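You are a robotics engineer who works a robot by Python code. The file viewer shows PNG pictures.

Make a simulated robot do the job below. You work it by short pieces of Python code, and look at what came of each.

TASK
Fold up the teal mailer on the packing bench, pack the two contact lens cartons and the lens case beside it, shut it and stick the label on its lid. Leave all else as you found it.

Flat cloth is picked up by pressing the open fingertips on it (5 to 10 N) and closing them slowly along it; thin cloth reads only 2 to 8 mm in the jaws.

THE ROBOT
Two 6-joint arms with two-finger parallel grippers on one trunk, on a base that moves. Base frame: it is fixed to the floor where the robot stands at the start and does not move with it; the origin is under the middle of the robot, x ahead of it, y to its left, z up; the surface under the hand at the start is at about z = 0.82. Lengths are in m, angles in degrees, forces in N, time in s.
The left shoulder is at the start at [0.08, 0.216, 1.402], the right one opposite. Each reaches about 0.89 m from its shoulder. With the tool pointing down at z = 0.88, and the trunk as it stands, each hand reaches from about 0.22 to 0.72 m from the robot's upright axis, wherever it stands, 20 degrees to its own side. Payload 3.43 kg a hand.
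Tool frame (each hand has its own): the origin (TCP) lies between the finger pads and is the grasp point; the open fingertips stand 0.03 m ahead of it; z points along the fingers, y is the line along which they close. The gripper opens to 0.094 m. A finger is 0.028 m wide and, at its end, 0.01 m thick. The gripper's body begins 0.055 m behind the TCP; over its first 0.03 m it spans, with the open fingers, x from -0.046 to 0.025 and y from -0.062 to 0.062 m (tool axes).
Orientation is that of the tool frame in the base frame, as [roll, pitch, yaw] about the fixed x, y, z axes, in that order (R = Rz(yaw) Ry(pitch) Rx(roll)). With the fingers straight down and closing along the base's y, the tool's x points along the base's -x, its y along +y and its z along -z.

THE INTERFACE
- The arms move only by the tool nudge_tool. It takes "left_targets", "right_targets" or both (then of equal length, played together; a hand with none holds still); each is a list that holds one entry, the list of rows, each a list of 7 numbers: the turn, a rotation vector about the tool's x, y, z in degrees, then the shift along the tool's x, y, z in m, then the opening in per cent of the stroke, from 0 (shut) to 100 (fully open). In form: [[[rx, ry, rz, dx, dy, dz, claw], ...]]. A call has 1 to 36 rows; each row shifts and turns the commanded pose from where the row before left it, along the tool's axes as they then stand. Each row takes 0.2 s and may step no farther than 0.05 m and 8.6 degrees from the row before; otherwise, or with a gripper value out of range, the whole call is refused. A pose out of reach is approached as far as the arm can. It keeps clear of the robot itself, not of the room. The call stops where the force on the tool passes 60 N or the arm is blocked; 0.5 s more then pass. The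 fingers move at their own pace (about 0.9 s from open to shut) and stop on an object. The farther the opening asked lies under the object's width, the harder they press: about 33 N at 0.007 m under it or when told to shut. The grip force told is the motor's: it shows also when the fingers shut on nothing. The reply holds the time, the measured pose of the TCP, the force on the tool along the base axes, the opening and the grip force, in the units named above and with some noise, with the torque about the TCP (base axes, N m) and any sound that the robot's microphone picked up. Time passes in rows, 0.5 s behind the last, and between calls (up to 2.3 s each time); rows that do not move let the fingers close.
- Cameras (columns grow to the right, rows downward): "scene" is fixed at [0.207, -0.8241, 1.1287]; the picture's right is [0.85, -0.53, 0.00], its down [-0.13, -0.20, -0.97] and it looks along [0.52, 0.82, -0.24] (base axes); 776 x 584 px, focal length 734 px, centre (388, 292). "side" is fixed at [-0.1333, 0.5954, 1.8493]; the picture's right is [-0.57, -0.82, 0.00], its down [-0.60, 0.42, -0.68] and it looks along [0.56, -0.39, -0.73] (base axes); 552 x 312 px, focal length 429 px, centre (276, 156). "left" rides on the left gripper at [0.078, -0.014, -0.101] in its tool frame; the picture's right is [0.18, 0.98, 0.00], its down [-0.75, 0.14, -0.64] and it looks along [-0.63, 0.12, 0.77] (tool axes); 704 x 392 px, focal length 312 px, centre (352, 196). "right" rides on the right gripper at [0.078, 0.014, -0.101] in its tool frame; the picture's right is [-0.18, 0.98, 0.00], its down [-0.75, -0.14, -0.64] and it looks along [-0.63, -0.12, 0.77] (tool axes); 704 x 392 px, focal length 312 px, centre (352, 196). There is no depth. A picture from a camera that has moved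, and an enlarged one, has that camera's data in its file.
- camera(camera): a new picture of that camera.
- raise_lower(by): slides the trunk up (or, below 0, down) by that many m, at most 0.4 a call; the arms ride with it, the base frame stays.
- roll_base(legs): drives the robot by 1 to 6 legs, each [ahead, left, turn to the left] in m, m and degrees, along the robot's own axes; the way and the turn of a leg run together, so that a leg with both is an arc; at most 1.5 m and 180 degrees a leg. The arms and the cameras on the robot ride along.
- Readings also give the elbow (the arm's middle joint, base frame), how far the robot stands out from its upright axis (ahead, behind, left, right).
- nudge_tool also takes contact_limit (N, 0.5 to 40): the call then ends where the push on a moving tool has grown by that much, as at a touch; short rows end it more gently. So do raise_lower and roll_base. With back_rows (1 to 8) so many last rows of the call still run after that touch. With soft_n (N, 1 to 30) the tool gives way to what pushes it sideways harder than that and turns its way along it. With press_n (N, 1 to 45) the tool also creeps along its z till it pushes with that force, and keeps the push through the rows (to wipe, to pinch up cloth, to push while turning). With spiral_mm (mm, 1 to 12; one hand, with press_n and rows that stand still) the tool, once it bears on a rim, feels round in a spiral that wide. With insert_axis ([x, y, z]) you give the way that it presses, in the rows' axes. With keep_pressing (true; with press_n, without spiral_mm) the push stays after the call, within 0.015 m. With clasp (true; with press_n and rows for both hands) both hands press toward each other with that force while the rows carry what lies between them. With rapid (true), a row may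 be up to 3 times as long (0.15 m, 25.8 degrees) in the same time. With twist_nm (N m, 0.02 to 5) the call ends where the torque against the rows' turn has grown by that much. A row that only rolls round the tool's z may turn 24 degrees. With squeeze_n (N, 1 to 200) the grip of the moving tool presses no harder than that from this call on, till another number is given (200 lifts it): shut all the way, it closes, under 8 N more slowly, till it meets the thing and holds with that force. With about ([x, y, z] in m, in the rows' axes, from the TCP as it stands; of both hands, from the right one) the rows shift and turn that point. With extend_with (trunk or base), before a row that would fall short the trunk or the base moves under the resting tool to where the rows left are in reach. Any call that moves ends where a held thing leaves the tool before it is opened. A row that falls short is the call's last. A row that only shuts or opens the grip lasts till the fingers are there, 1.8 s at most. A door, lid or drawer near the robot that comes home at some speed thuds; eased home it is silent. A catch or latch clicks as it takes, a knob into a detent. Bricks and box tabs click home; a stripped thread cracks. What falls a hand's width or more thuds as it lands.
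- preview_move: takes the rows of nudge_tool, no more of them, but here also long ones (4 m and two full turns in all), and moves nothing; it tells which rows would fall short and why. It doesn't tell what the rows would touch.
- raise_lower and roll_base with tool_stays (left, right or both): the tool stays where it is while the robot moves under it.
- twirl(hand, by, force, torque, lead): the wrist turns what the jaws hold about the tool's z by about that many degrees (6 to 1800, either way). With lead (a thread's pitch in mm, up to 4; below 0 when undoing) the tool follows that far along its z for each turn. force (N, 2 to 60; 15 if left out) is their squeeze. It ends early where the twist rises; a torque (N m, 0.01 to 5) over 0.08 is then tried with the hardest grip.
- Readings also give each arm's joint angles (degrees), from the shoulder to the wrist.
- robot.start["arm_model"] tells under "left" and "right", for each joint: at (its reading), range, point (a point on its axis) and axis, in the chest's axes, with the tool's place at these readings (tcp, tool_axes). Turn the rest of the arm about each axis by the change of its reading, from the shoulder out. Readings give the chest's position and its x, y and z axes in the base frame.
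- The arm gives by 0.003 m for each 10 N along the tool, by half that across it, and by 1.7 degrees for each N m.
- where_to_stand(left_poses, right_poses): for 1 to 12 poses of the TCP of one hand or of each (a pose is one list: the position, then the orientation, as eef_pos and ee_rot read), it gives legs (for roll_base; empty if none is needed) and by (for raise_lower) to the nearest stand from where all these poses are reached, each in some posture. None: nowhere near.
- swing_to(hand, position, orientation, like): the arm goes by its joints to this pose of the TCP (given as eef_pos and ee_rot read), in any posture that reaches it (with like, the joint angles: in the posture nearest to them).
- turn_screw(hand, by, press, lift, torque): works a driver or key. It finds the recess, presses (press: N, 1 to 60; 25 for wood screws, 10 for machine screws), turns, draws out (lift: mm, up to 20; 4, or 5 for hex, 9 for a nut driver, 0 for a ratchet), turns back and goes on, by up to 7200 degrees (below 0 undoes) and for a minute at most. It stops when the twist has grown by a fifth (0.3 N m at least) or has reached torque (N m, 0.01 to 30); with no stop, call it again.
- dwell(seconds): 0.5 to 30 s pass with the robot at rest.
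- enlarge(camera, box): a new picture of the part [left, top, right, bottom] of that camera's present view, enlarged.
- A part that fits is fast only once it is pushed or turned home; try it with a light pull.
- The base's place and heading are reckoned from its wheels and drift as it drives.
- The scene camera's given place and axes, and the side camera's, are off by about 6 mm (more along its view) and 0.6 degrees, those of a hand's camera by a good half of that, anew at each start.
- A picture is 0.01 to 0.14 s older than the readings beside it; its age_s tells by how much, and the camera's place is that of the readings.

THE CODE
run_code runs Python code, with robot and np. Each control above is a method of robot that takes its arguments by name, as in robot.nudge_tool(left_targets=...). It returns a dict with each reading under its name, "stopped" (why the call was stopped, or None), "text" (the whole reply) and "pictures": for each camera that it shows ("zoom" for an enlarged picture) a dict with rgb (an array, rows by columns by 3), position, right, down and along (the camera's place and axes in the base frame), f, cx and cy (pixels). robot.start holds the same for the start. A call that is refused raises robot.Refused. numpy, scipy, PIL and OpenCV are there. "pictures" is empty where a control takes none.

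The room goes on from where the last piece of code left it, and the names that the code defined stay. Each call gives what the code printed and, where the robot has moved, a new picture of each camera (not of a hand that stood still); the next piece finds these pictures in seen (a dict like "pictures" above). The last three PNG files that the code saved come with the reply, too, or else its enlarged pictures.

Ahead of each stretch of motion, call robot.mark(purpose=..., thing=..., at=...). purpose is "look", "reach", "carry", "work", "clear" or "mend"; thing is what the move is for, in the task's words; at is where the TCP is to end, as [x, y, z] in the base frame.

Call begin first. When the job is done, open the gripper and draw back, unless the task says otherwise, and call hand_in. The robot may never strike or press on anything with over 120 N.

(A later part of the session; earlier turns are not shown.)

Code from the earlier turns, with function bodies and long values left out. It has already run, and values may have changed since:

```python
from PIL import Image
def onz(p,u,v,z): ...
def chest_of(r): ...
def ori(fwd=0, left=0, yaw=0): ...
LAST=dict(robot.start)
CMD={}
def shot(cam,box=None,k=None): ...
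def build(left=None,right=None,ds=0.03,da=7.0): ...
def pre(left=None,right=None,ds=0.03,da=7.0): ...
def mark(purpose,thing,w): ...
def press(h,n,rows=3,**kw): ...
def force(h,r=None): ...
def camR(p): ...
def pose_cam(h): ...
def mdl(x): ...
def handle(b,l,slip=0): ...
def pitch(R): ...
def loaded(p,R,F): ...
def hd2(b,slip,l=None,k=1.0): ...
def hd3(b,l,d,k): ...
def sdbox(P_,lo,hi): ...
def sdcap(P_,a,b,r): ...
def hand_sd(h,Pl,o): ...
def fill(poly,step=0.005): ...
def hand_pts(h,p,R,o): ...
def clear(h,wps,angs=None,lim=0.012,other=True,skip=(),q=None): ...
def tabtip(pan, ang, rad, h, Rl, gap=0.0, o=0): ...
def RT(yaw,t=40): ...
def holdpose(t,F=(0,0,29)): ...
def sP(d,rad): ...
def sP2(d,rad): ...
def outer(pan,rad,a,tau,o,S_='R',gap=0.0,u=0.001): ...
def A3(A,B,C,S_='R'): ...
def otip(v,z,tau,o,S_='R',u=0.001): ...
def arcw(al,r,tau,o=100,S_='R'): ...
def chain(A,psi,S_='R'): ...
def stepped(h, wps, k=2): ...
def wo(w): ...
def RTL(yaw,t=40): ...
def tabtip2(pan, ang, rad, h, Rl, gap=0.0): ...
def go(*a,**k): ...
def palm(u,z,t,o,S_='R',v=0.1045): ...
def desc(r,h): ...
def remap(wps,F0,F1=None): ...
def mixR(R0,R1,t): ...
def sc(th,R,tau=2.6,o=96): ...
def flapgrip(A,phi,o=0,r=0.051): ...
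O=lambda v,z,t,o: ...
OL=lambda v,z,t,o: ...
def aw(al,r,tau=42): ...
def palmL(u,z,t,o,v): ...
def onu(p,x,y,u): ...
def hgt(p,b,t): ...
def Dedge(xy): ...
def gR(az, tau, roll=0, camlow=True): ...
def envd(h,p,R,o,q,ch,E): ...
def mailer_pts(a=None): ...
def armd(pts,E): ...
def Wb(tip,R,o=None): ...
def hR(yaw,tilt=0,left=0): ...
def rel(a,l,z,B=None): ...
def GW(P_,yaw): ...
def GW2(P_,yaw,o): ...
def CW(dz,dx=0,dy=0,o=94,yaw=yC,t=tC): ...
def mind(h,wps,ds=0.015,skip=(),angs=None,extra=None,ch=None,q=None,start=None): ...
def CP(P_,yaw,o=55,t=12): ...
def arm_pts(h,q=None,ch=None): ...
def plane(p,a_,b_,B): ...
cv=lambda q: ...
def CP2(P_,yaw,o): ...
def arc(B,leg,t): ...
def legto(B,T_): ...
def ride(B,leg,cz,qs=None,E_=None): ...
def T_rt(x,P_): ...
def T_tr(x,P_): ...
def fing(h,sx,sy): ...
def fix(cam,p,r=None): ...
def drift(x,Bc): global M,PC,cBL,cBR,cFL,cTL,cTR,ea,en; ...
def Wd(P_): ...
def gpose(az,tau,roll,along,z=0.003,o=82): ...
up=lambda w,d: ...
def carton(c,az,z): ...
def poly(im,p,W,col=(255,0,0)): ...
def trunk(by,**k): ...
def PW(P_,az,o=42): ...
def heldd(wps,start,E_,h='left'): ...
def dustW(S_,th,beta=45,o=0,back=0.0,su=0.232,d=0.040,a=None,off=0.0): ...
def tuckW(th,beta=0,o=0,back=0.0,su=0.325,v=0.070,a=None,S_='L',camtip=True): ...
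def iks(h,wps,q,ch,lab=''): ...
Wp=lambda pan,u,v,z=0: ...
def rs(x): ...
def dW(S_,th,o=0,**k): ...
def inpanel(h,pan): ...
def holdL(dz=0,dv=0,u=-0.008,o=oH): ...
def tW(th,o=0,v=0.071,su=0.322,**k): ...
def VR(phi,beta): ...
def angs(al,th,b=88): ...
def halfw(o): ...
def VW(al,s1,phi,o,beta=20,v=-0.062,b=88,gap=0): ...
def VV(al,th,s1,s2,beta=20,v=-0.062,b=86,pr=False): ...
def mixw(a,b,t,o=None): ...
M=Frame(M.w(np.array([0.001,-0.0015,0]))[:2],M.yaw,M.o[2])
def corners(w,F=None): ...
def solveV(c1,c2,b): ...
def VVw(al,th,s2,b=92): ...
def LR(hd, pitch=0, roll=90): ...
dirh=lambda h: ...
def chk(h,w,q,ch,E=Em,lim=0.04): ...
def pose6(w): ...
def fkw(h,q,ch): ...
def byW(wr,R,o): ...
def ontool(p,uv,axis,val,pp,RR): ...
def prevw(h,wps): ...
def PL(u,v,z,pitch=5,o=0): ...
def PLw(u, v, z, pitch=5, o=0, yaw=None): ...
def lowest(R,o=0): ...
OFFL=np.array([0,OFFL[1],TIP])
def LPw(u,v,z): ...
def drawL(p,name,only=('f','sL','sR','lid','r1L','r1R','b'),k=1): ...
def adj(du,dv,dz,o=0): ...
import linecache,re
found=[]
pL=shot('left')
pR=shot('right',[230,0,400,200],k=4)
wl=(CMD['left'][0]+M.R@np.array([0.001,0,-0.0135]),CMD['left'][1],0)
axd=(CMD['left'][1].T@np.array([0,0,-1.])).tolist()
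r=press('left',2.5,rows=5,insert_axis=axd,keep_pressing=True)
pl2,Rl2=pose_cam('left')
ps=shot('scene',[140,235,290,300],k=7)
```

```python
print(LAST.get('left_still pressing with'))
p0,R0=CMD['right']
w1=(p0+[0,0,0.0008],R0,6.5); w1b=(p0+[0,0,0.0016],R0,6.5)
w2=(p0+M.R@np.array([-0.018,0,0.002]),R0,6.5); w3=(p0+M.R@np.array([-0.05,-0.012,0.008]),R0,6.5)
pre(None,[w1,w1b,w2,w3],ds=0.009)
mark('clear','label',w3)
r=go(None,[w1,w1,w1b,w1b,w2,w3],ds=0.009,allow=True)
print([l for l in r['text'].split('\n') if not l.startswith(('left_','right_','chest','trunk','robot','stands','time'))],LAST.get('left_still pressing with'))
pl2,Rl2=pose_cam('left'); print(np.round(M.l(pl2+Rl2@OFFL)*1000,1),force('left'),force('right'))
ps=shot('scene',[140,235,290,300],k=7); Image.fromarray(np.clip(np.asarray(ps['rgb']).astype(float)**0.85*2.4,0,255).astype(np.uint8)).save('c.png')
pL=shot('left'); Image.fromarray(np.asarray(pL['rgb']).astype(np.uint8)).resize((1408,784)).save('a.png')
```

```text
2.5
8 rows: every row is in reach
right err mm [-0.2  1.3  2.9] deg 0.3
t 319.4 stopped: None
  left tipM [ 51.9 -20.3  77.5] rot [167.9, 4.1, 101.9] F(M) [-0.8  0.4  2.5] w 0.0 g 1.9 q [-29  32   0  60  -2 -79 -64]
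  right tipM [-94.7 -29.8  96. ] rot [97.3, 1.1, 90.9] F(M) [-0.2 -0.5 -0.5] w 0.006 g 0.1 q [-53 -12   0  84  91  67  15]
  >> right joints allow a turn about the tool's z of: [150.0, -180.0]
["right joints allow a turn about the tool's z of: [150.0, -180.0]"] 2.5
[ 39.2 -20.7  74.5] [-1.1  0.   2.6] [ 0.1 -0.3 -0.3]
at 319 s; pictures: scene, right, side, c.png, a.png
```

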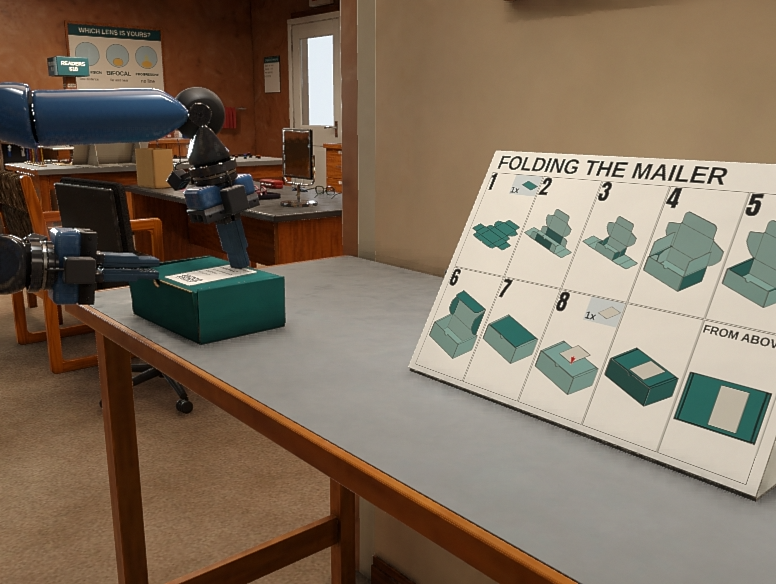

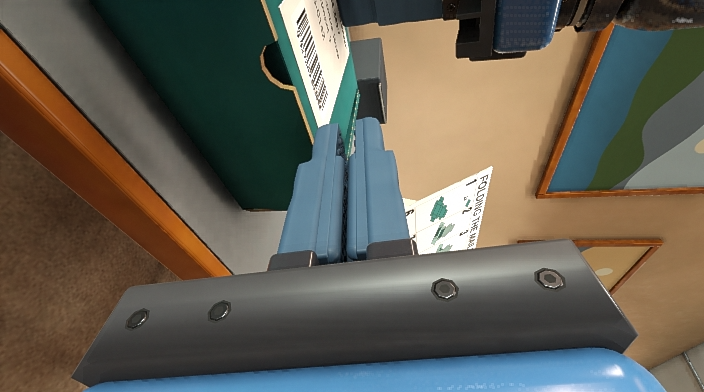

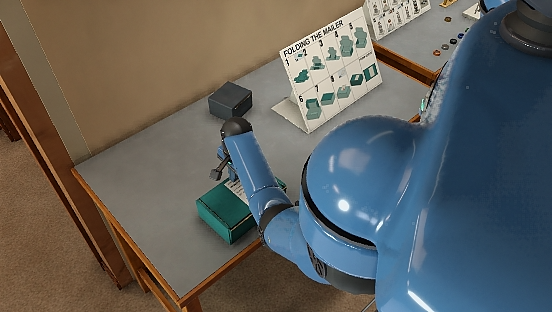

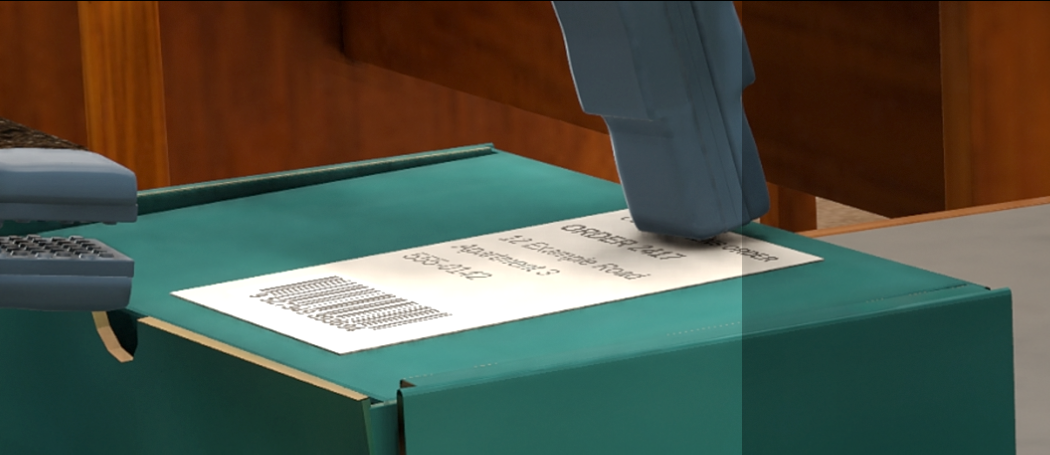

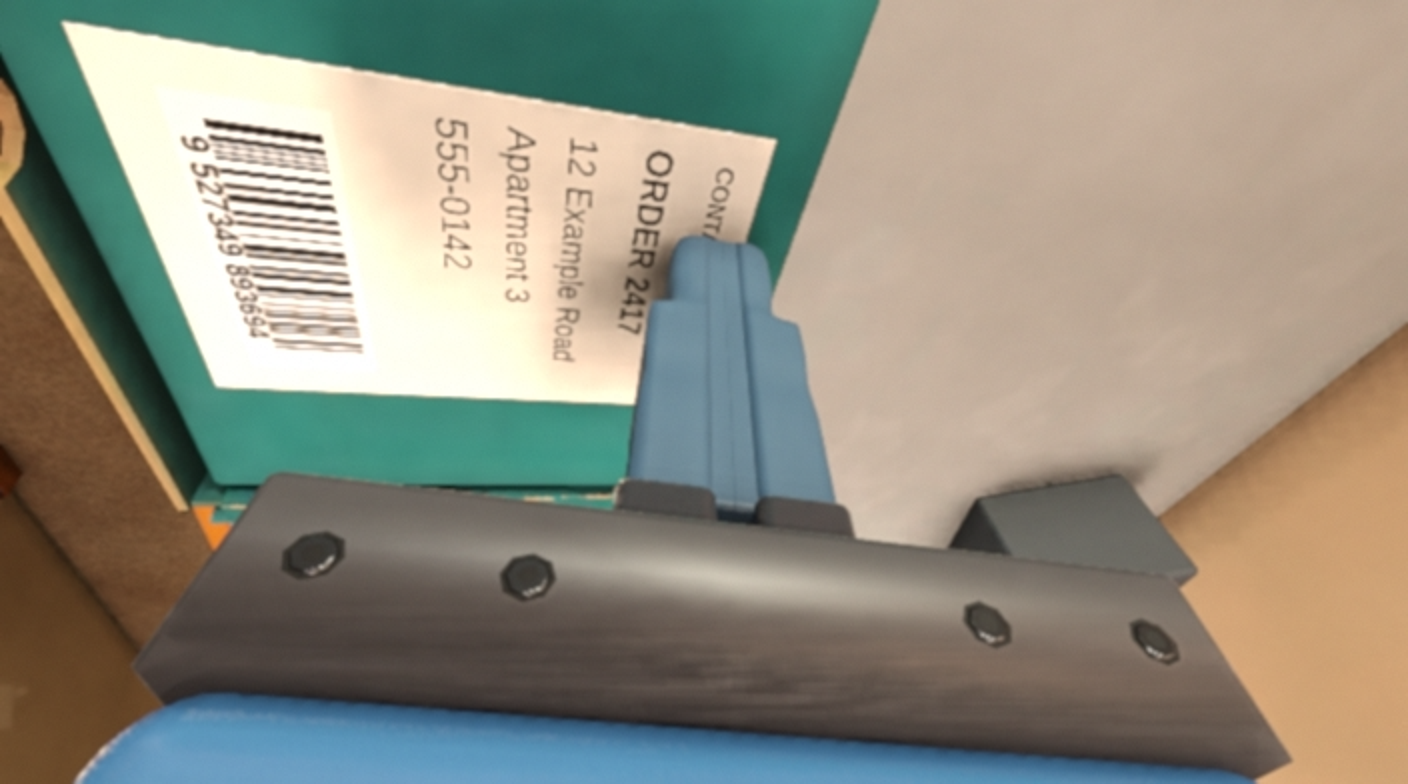

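```python
def extra(r): return [l for l in r['text'].split('\n') if not l.startswith(('left_','right_','chest','trunk','robot','stands','time','left joints','right joints'))]
mark('work','label',CMD['left'])
r=press('left',12,rows=6,insert_axis=axd); print(extra(r))
pl2,Rl2=pose_cam('left'); print(np.round(M.l(pl2+Rl2@OFFL)*1000,1),np.round(M.l(CMD['left'][0]+CMD['left'][1]@OFFL)*1000,1))
WL=[LPw(0.040,-0.020,0.081),LPw(0.02,-0.020,0.085),LPw(-0.001,-0.020,0.081),LPw(-0.002,-0.020,0.0735)]
p0,R0=CMD['right']; RB=(p0+M.R@np.array([-0.015,-0.05,0.04]),R0,60)
pre(WL,[RB],ds=0.012)
mark('work','label',WL[-1])
r=go(WL,[RB],ds=0.012)
r=press('left',15,rows=7,insert_axis=axd); print(extra(r))
pl2,Rl2=pose_cam('left'); print(np.round(M.l(pl2+Rl2@OFFL)*1000,1),force('left'))
ps=shot('scene',[120,235,300,350],k=6); Image.fromarray(np.clip(np.asarray(ps['rgb']).astype(float)**0.85*2.4,0,255).astype(np.uint8)).save('c.png')
```

```text
t 320.8 stopped: None
  left tipM [ 50.8 -18.9  77.3] rot [167.8, 4.0, 102.0] F(M) [-1.7  1.  10.8] w 0.0 g 1.3 q [-29  32   0  59  -2 -79 -63]
  right tipM [-95.5 -31.2  95.3] rot [97.2, 1.1, 90.9] F(M) [-0.4 -0.6  0. ] w 0.006 g 0.1 q [-53 -12   0  84  90  67  15]
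  >> left joints allow a turn about the tool's z of: [110.0, -230.0]
[]
[ 41.  -20.   73.9] [ 42.4 -19.4  70.7]
6 rows: every row is in reach
left err mm [ 0.3 -0.1  0.3] deg 0.2
right err mm [0.6 1.1 2.3] deg 0.2
t 322.4 stopped: None
  left tipM [  7.7 -19.9  75.7] rot [167.9, 3.9, 102.0] F(M) [-0.3  0.4  4.4] w 0.0 g 1.1 q [-32  24   0  72  -2 -84 -61]
  right tipM [-109.   -79.8  135.4] rot [97.5, 1.2, 91.1] F(M) [-0.2 -0.6  0.1] w 0.0563 g 0.1 q [-49 -22   0  99  92  63   9]
  >> left joints allow a turn about the tool's z of: [110.0, -230.0] | right joints allow a turn about the tool's z of: [160.0, -180.0]
t 324.0 stopped: None
  left tipM [  9.2 -19.8  74.4] rot [167.9, 3.8, 102.0] F(M) [-0.4  0.7 14.7] w 0.0 g 1.5 q [-32  25   0  71  -2 -83 -61]
  right tipM [-111.7  -80.2  133.8] rot [97.4, 1.1, 90.9] F(M) [ 0.3  0.3 -0.4] w 0.0563 g 0.0 q [-49 -22   0  99  92  63   9]
  >> left joints allow a turn about the tool's z of: [110.0, -230.0]
[]
[ -1.1 -20.2  72. ] [-0.7  0.4 14.8]
at 324 s; pictures: scene, right, left, side, c.png
```

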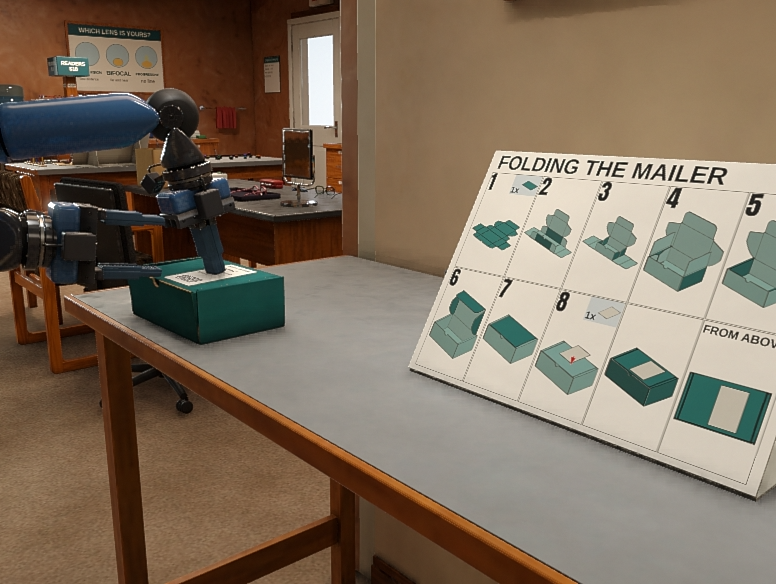

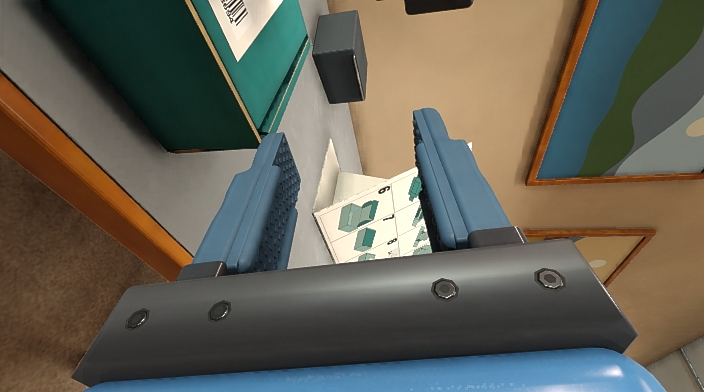

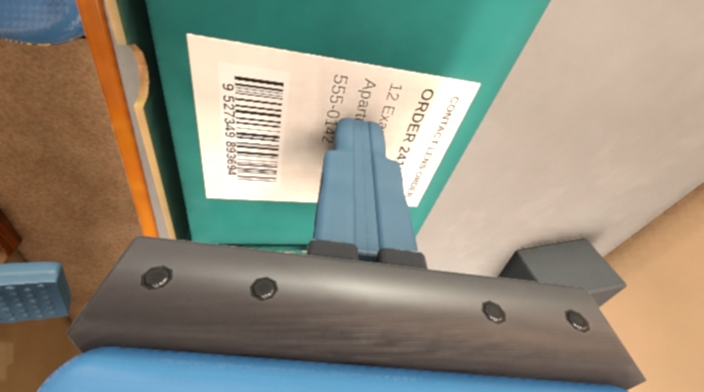

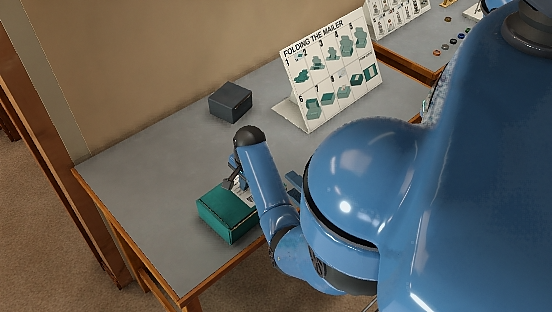

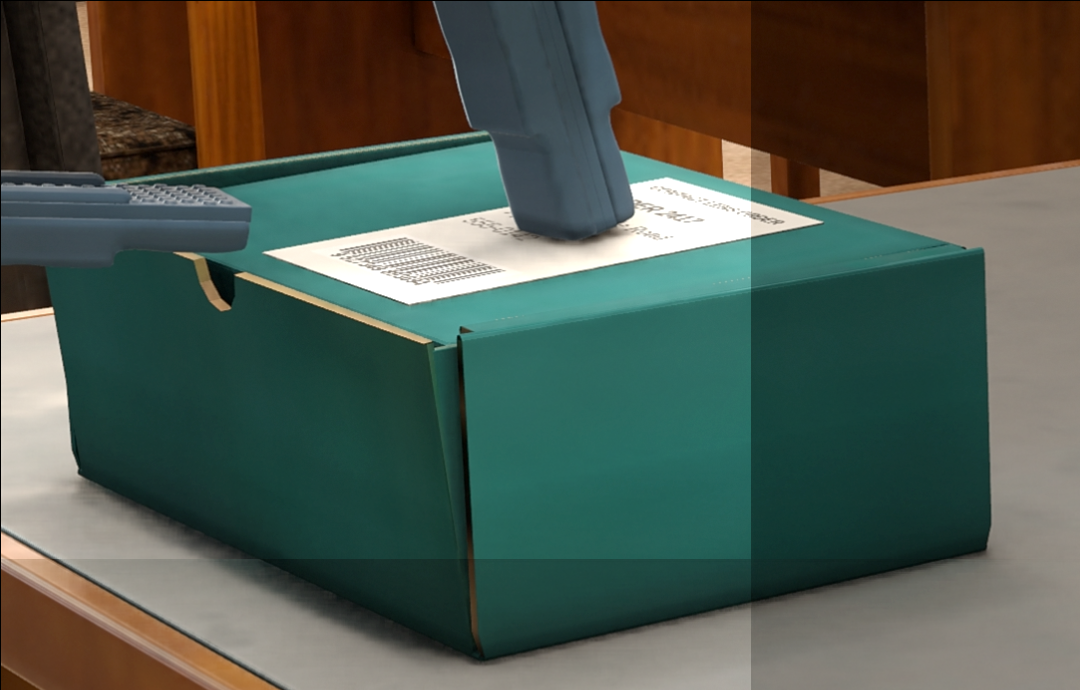

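```python
WL=[LPw(-0.003,-0.020,0.079),LPw(-0.023,-0.020,0.083),LPw(-0.043,-0.020,0.079),LPw(-0.044,-0.020,0.0725)]
p0,R0=CMD['right']; RB=(p0+M.R@np.array([-0.005,-0.09,0.02]),R0,100)
chn=chest_of(LAST)
print(chk('right',RB,np.array(LAST['right_joint angles']),chn,lim=0.06)[1])
D=build(WL,[RB],0.014,7)
for a,b in zip(D['left'],D['right']): print(chk('left',a,np.array(LAST['left_joint angles']),chn,E={'right':hand_pts('right',*b)},lim=0.08)[1].split(']')[-1])
pre(WL,[RB],ds=0.014)
```

```text
q[-27, -32, 109, 86, 41, 11]  elbow [ 0.01 -0.15  1.12] wr [0.24 0.06 1.01] 
 body-right 43, fore-right 70
 body-right 51, fore-right 75
 body-right 55, fore-right 76
 body-right 63, fore-right 78
 body-right 74, fore-right 79
 
 
7 rows: every row is in reach
at 324 s; pictures: scene, side
```

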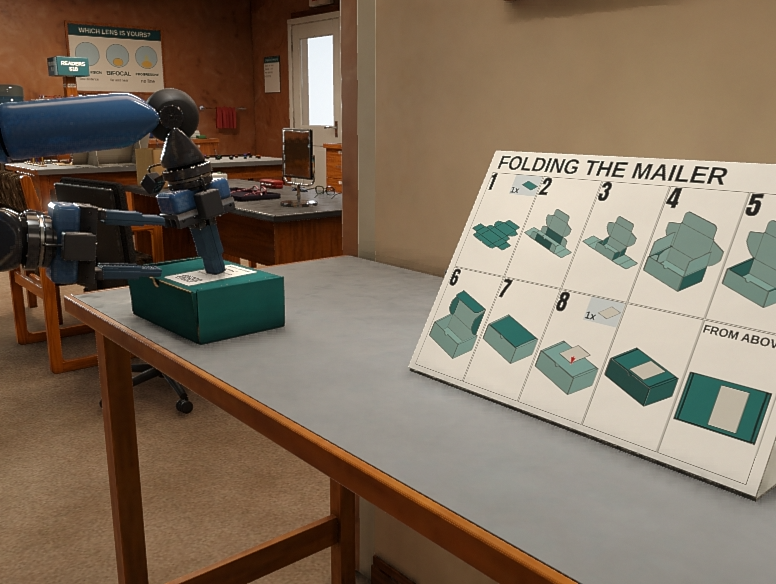

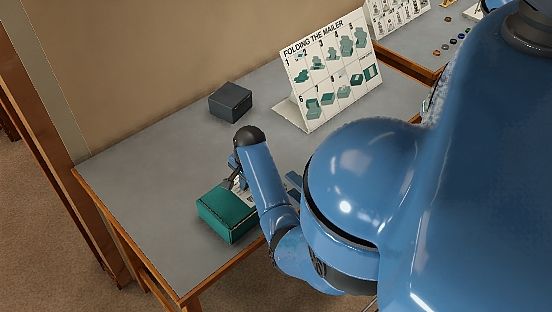

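```python
mark('work','label',WL[-1])
r=go(WL,[RB],ds=0.014)
r=press('left',13,rows=7,insert_axis=axd); print(extra(r))
p0,R0=CMD['left']
WU=[(p0+[0,0,0.02],R0,0),(p0+M.R@np.array([-0.005,0.05,0.06]),R0,50),(p0+M.R@np.array([-0.03,0.16,0.09]),ori(6,22,-90) if False else M.R@ori(6,22,-90),100)]
chn=chest_of(LAST); q=np.array(LAST['left_joint angles'])
for w in WU: q,m=chk('left',w,q,chn,lim=0.06); print(m)
assert abs(q[5])<112
mark('clear','label',WU[-1])
r=go(WU,None,ds=0.03)
ps=shot('scene',[115,235,300,355],k=6); Image.fromarray(np.clip(np.asarray(ps['rgb']).astype(float)**0.85*2.4,0,255).astype(np.uint8)).save('c.png')
pd=shot('side',[185,150,300,250],k=9); Image.fromarray(np.clip(np.asarray(pd['rgb']).astype(float)**0.85*2.4,0,255).astype(np.uint8)).save('b.png')
```

```text
left err mm [-2.9  0.4 -0.4] deg 0.4
right err mm [0.2 0.8 0.3] deg 0.4
t 325.8 stopped: None
  left tipM [-37.7 -19.5  74. ] rot [168.3, 4.2, 102.3] F(M) [-1.  -0.5  1.2] w 0.0 g 1.1 q [-34  18   0  82  -2 -87 -59]
  right tipM [-114.4 -170.3  153.3] rot [97.6, 1.4, 90.7] F(M) [-0.2 -0.6 -0.5] w 0.0937 g 0.0 q [-28 -32   0 109  87  42  10]
  >> left joints allow a turn about the tool's z of: [110.0, -230.0] | right joints allow a turn about the tool's z of: [160.0, -180.0]
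t 327.4 stopped: None
  left tipM [-37.1 -19.5  74.3] rot [168.0, 4.0, 102.4] F(M) [-2.2  1.9 12. ] w 0.0 g 1.3 q [-34  18   0  81  -3 -87 -58]
  right tipM [-114.8 -169.9  154. ] rot [97.5, 1.4, 90.7] F(M) [-0.3  0.5 -0.3] w 0.0937 g 0.0 q [-28 -32   0 109  87  42  10]
  >> left joints allow a turn about the tool's z of: [110.0, -230.0]
[]
q[-34, 18, 83, -3, -89, -59]  elbow [0.16 0.33 1.11] wr [0.46 0.23 1.14] fing-mailer 17
q[-29, 15, 96, -2, -98, -64]  elbow [0.14 0.35 1.1 ] wr [0.45 0.28 1.18] fing-mailer 49
q[-16, 2, 116, 1, -95, -76]  elbow [0.07 0.38 1.08] wr [0.36 0.38 1.2 ] 
left err mm [-0.3  1.5 -5.1] deg 0.5
t 329.6 stopped: None
  left tipM [-62.  140.4 155.6] rot [158.2, 6.5, 102.1] F(M) [-0.3 -0.8 -0.6] w 0.0934 g 0.0 q [-15   1   0 116   2 -95 -77]
  right tipM [-114.2 -170.9  152.8] rot [97.6, 1.4, 90.7] F(M) [0.2 0.2 0.9] w 0.0937 g 0.1 q [-28 -32   0 109  87  42  10]
  >> left joints allow a turn about the tool's z of: [90.0, -240.0]
at 330 s; pictures: scene, right, left, side, c.png, b.png
```

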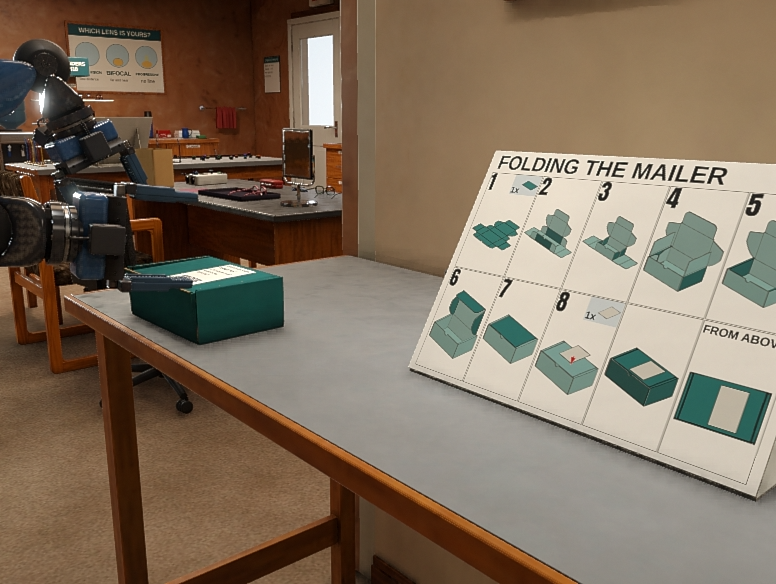

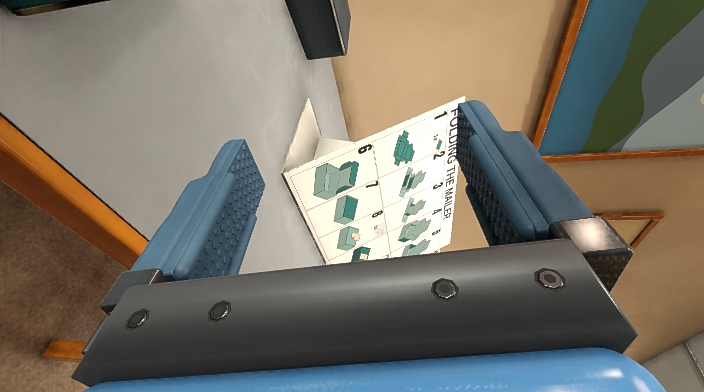

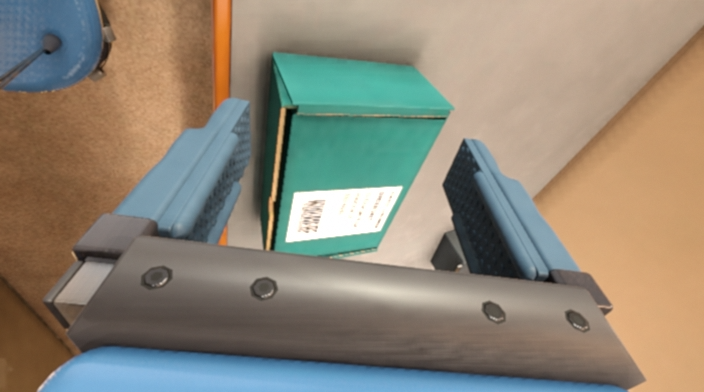

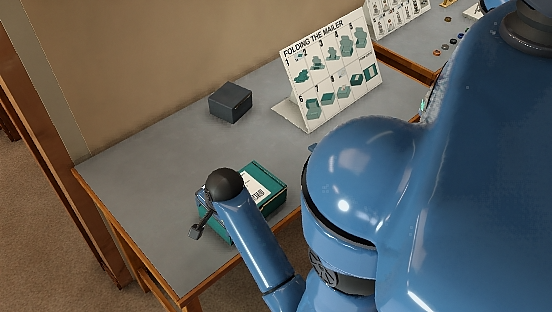

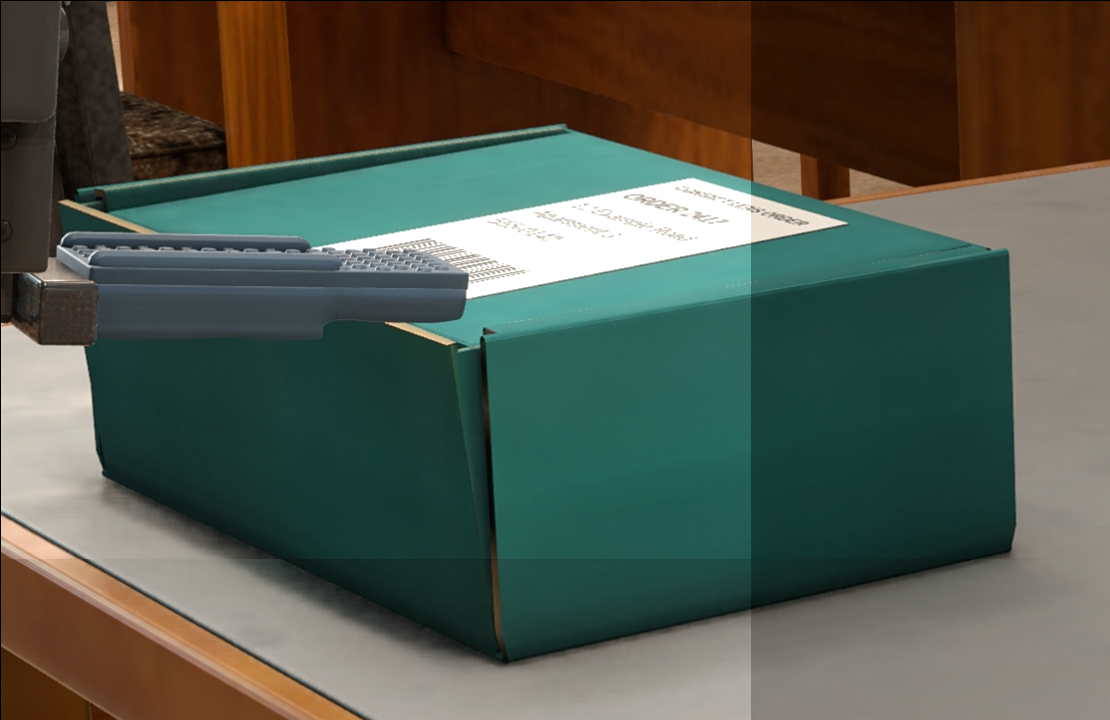

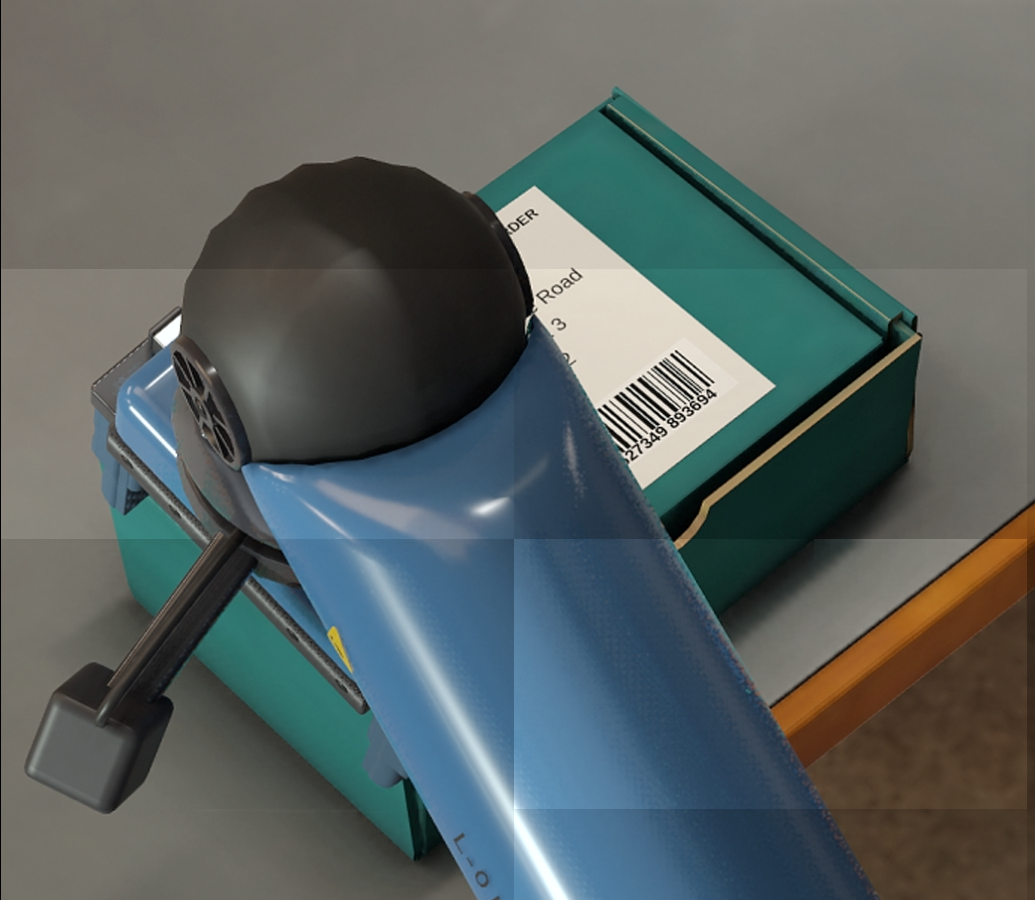

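```python
robot.mark(purpose='clear',thing='teal mailer',at=[round(float(x),4) for x in CMD['left'][0]+[0,0,0.055]])
r=trunk(0.055)
ims=[]
for cam in('scene','side'):
    a=np.asarray(robot.start['pictures'][cam]['rgb']).astype(np.uint8); b=np.asarray(robot.camera(camera=cam)['pictures'][cam]['rgb']).astype(np.uint8)
    Image.fromarray(np.hstack([a,b])).save(cam+'_cmp.png')
ps=shot('scene',[115,235,300,355]); Image.fromarray(np.asarray(ps['rgb']).astype(np.uint8)).save('c.png')
```

```text
t 330.9 stopped: None
  left tipM [-61.2 141.6 210.2] rot [158.3, 6.6, 102.3] F(M) [-1.   0.5 -0.2] w 0.0934 g 0.1 q [-15   1   0 116   2 -95 -77]
  right tipM [-114.2 -169.5  208.7] rot [97.6, 1.4, 90.7] F(M) [-0.4  0.3  0.9] w 0.0937 g 0.1 q [-28 -32   0 109  87  42  10]
chest [0.0016, 0.1486, 1.4989]
at 331 s; pictures: scene, right, left, side, scene_cmp.png, side_cmp.png, c.png
```

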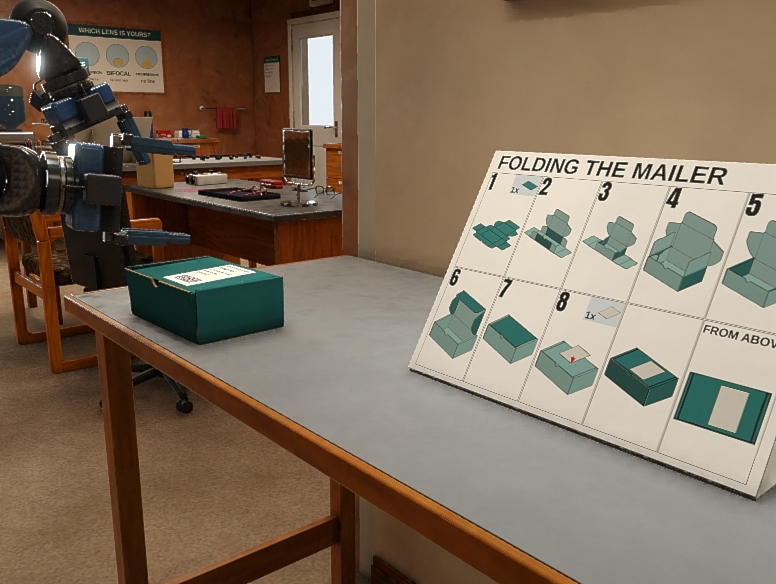

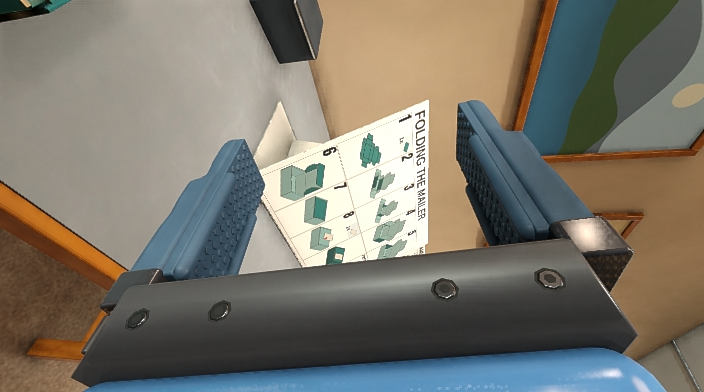

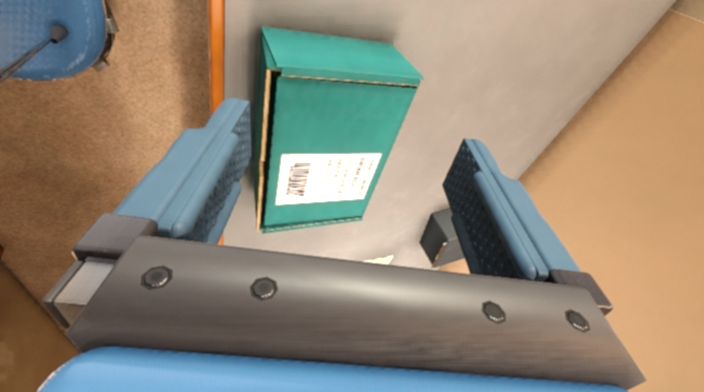

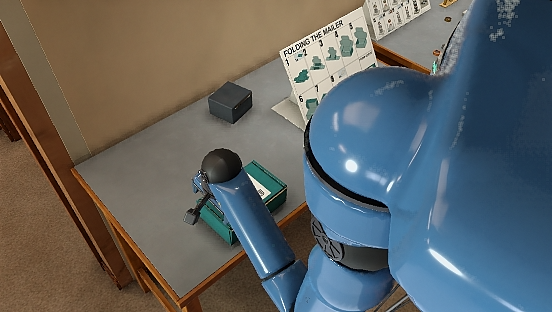

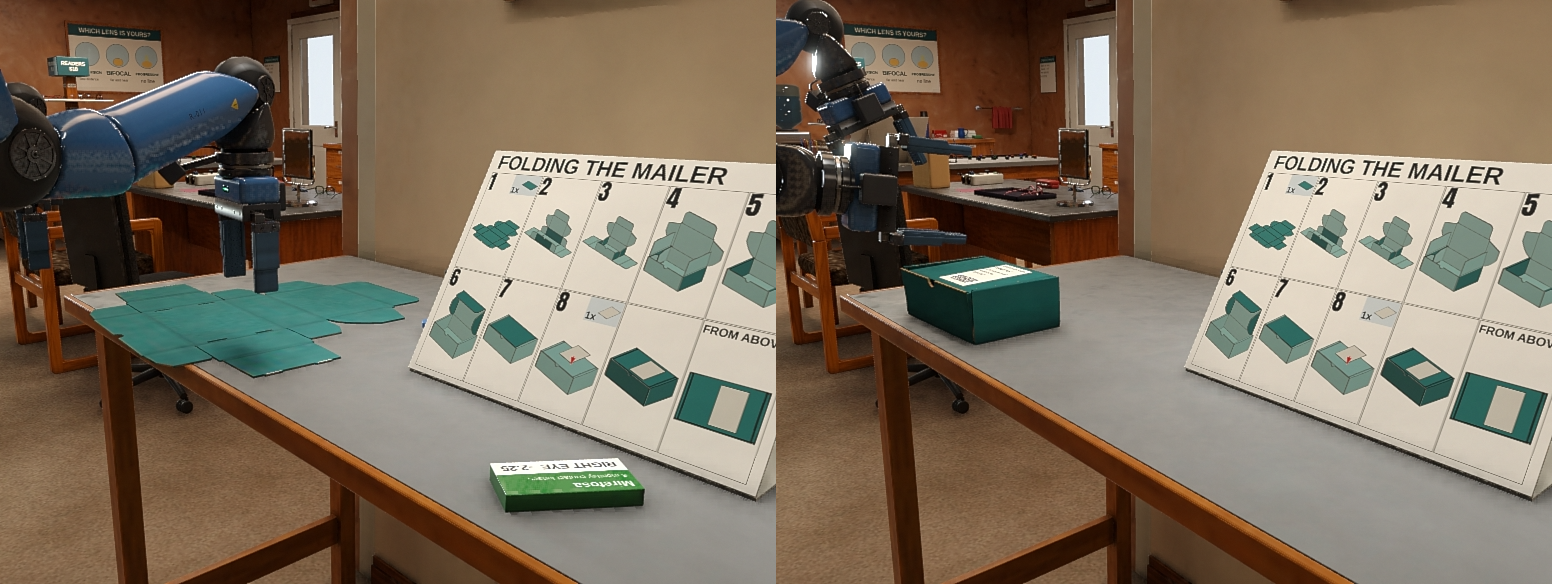

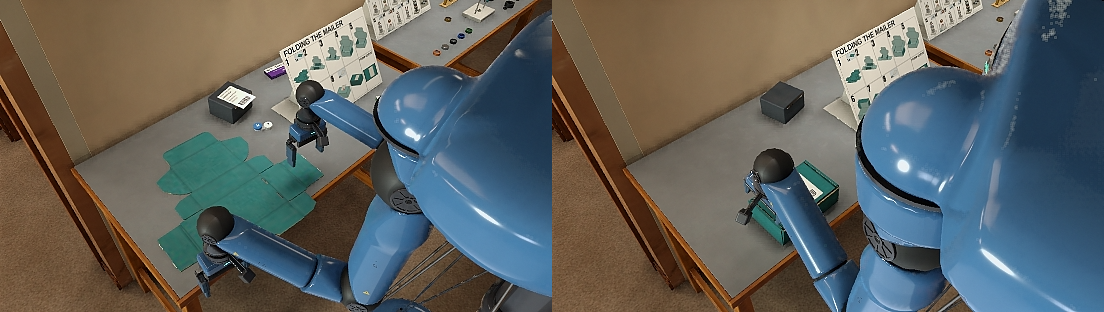

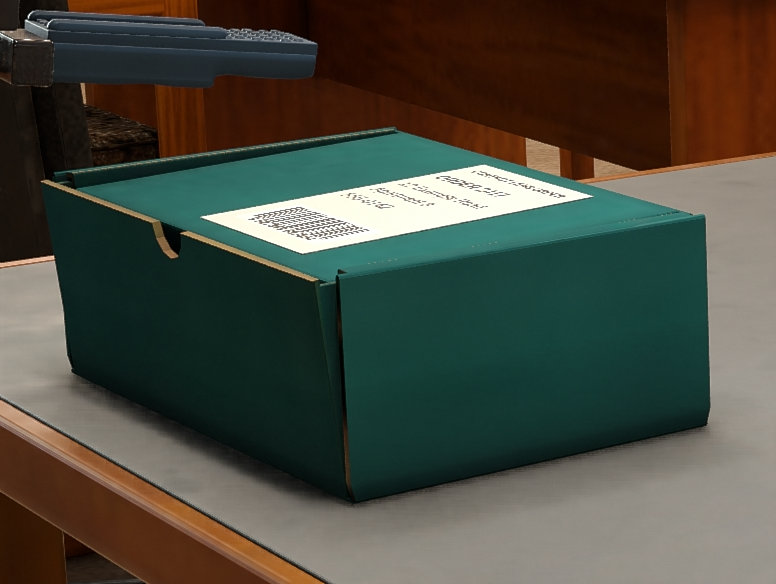

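Request:
hand_in()

```text
Handed in.
```

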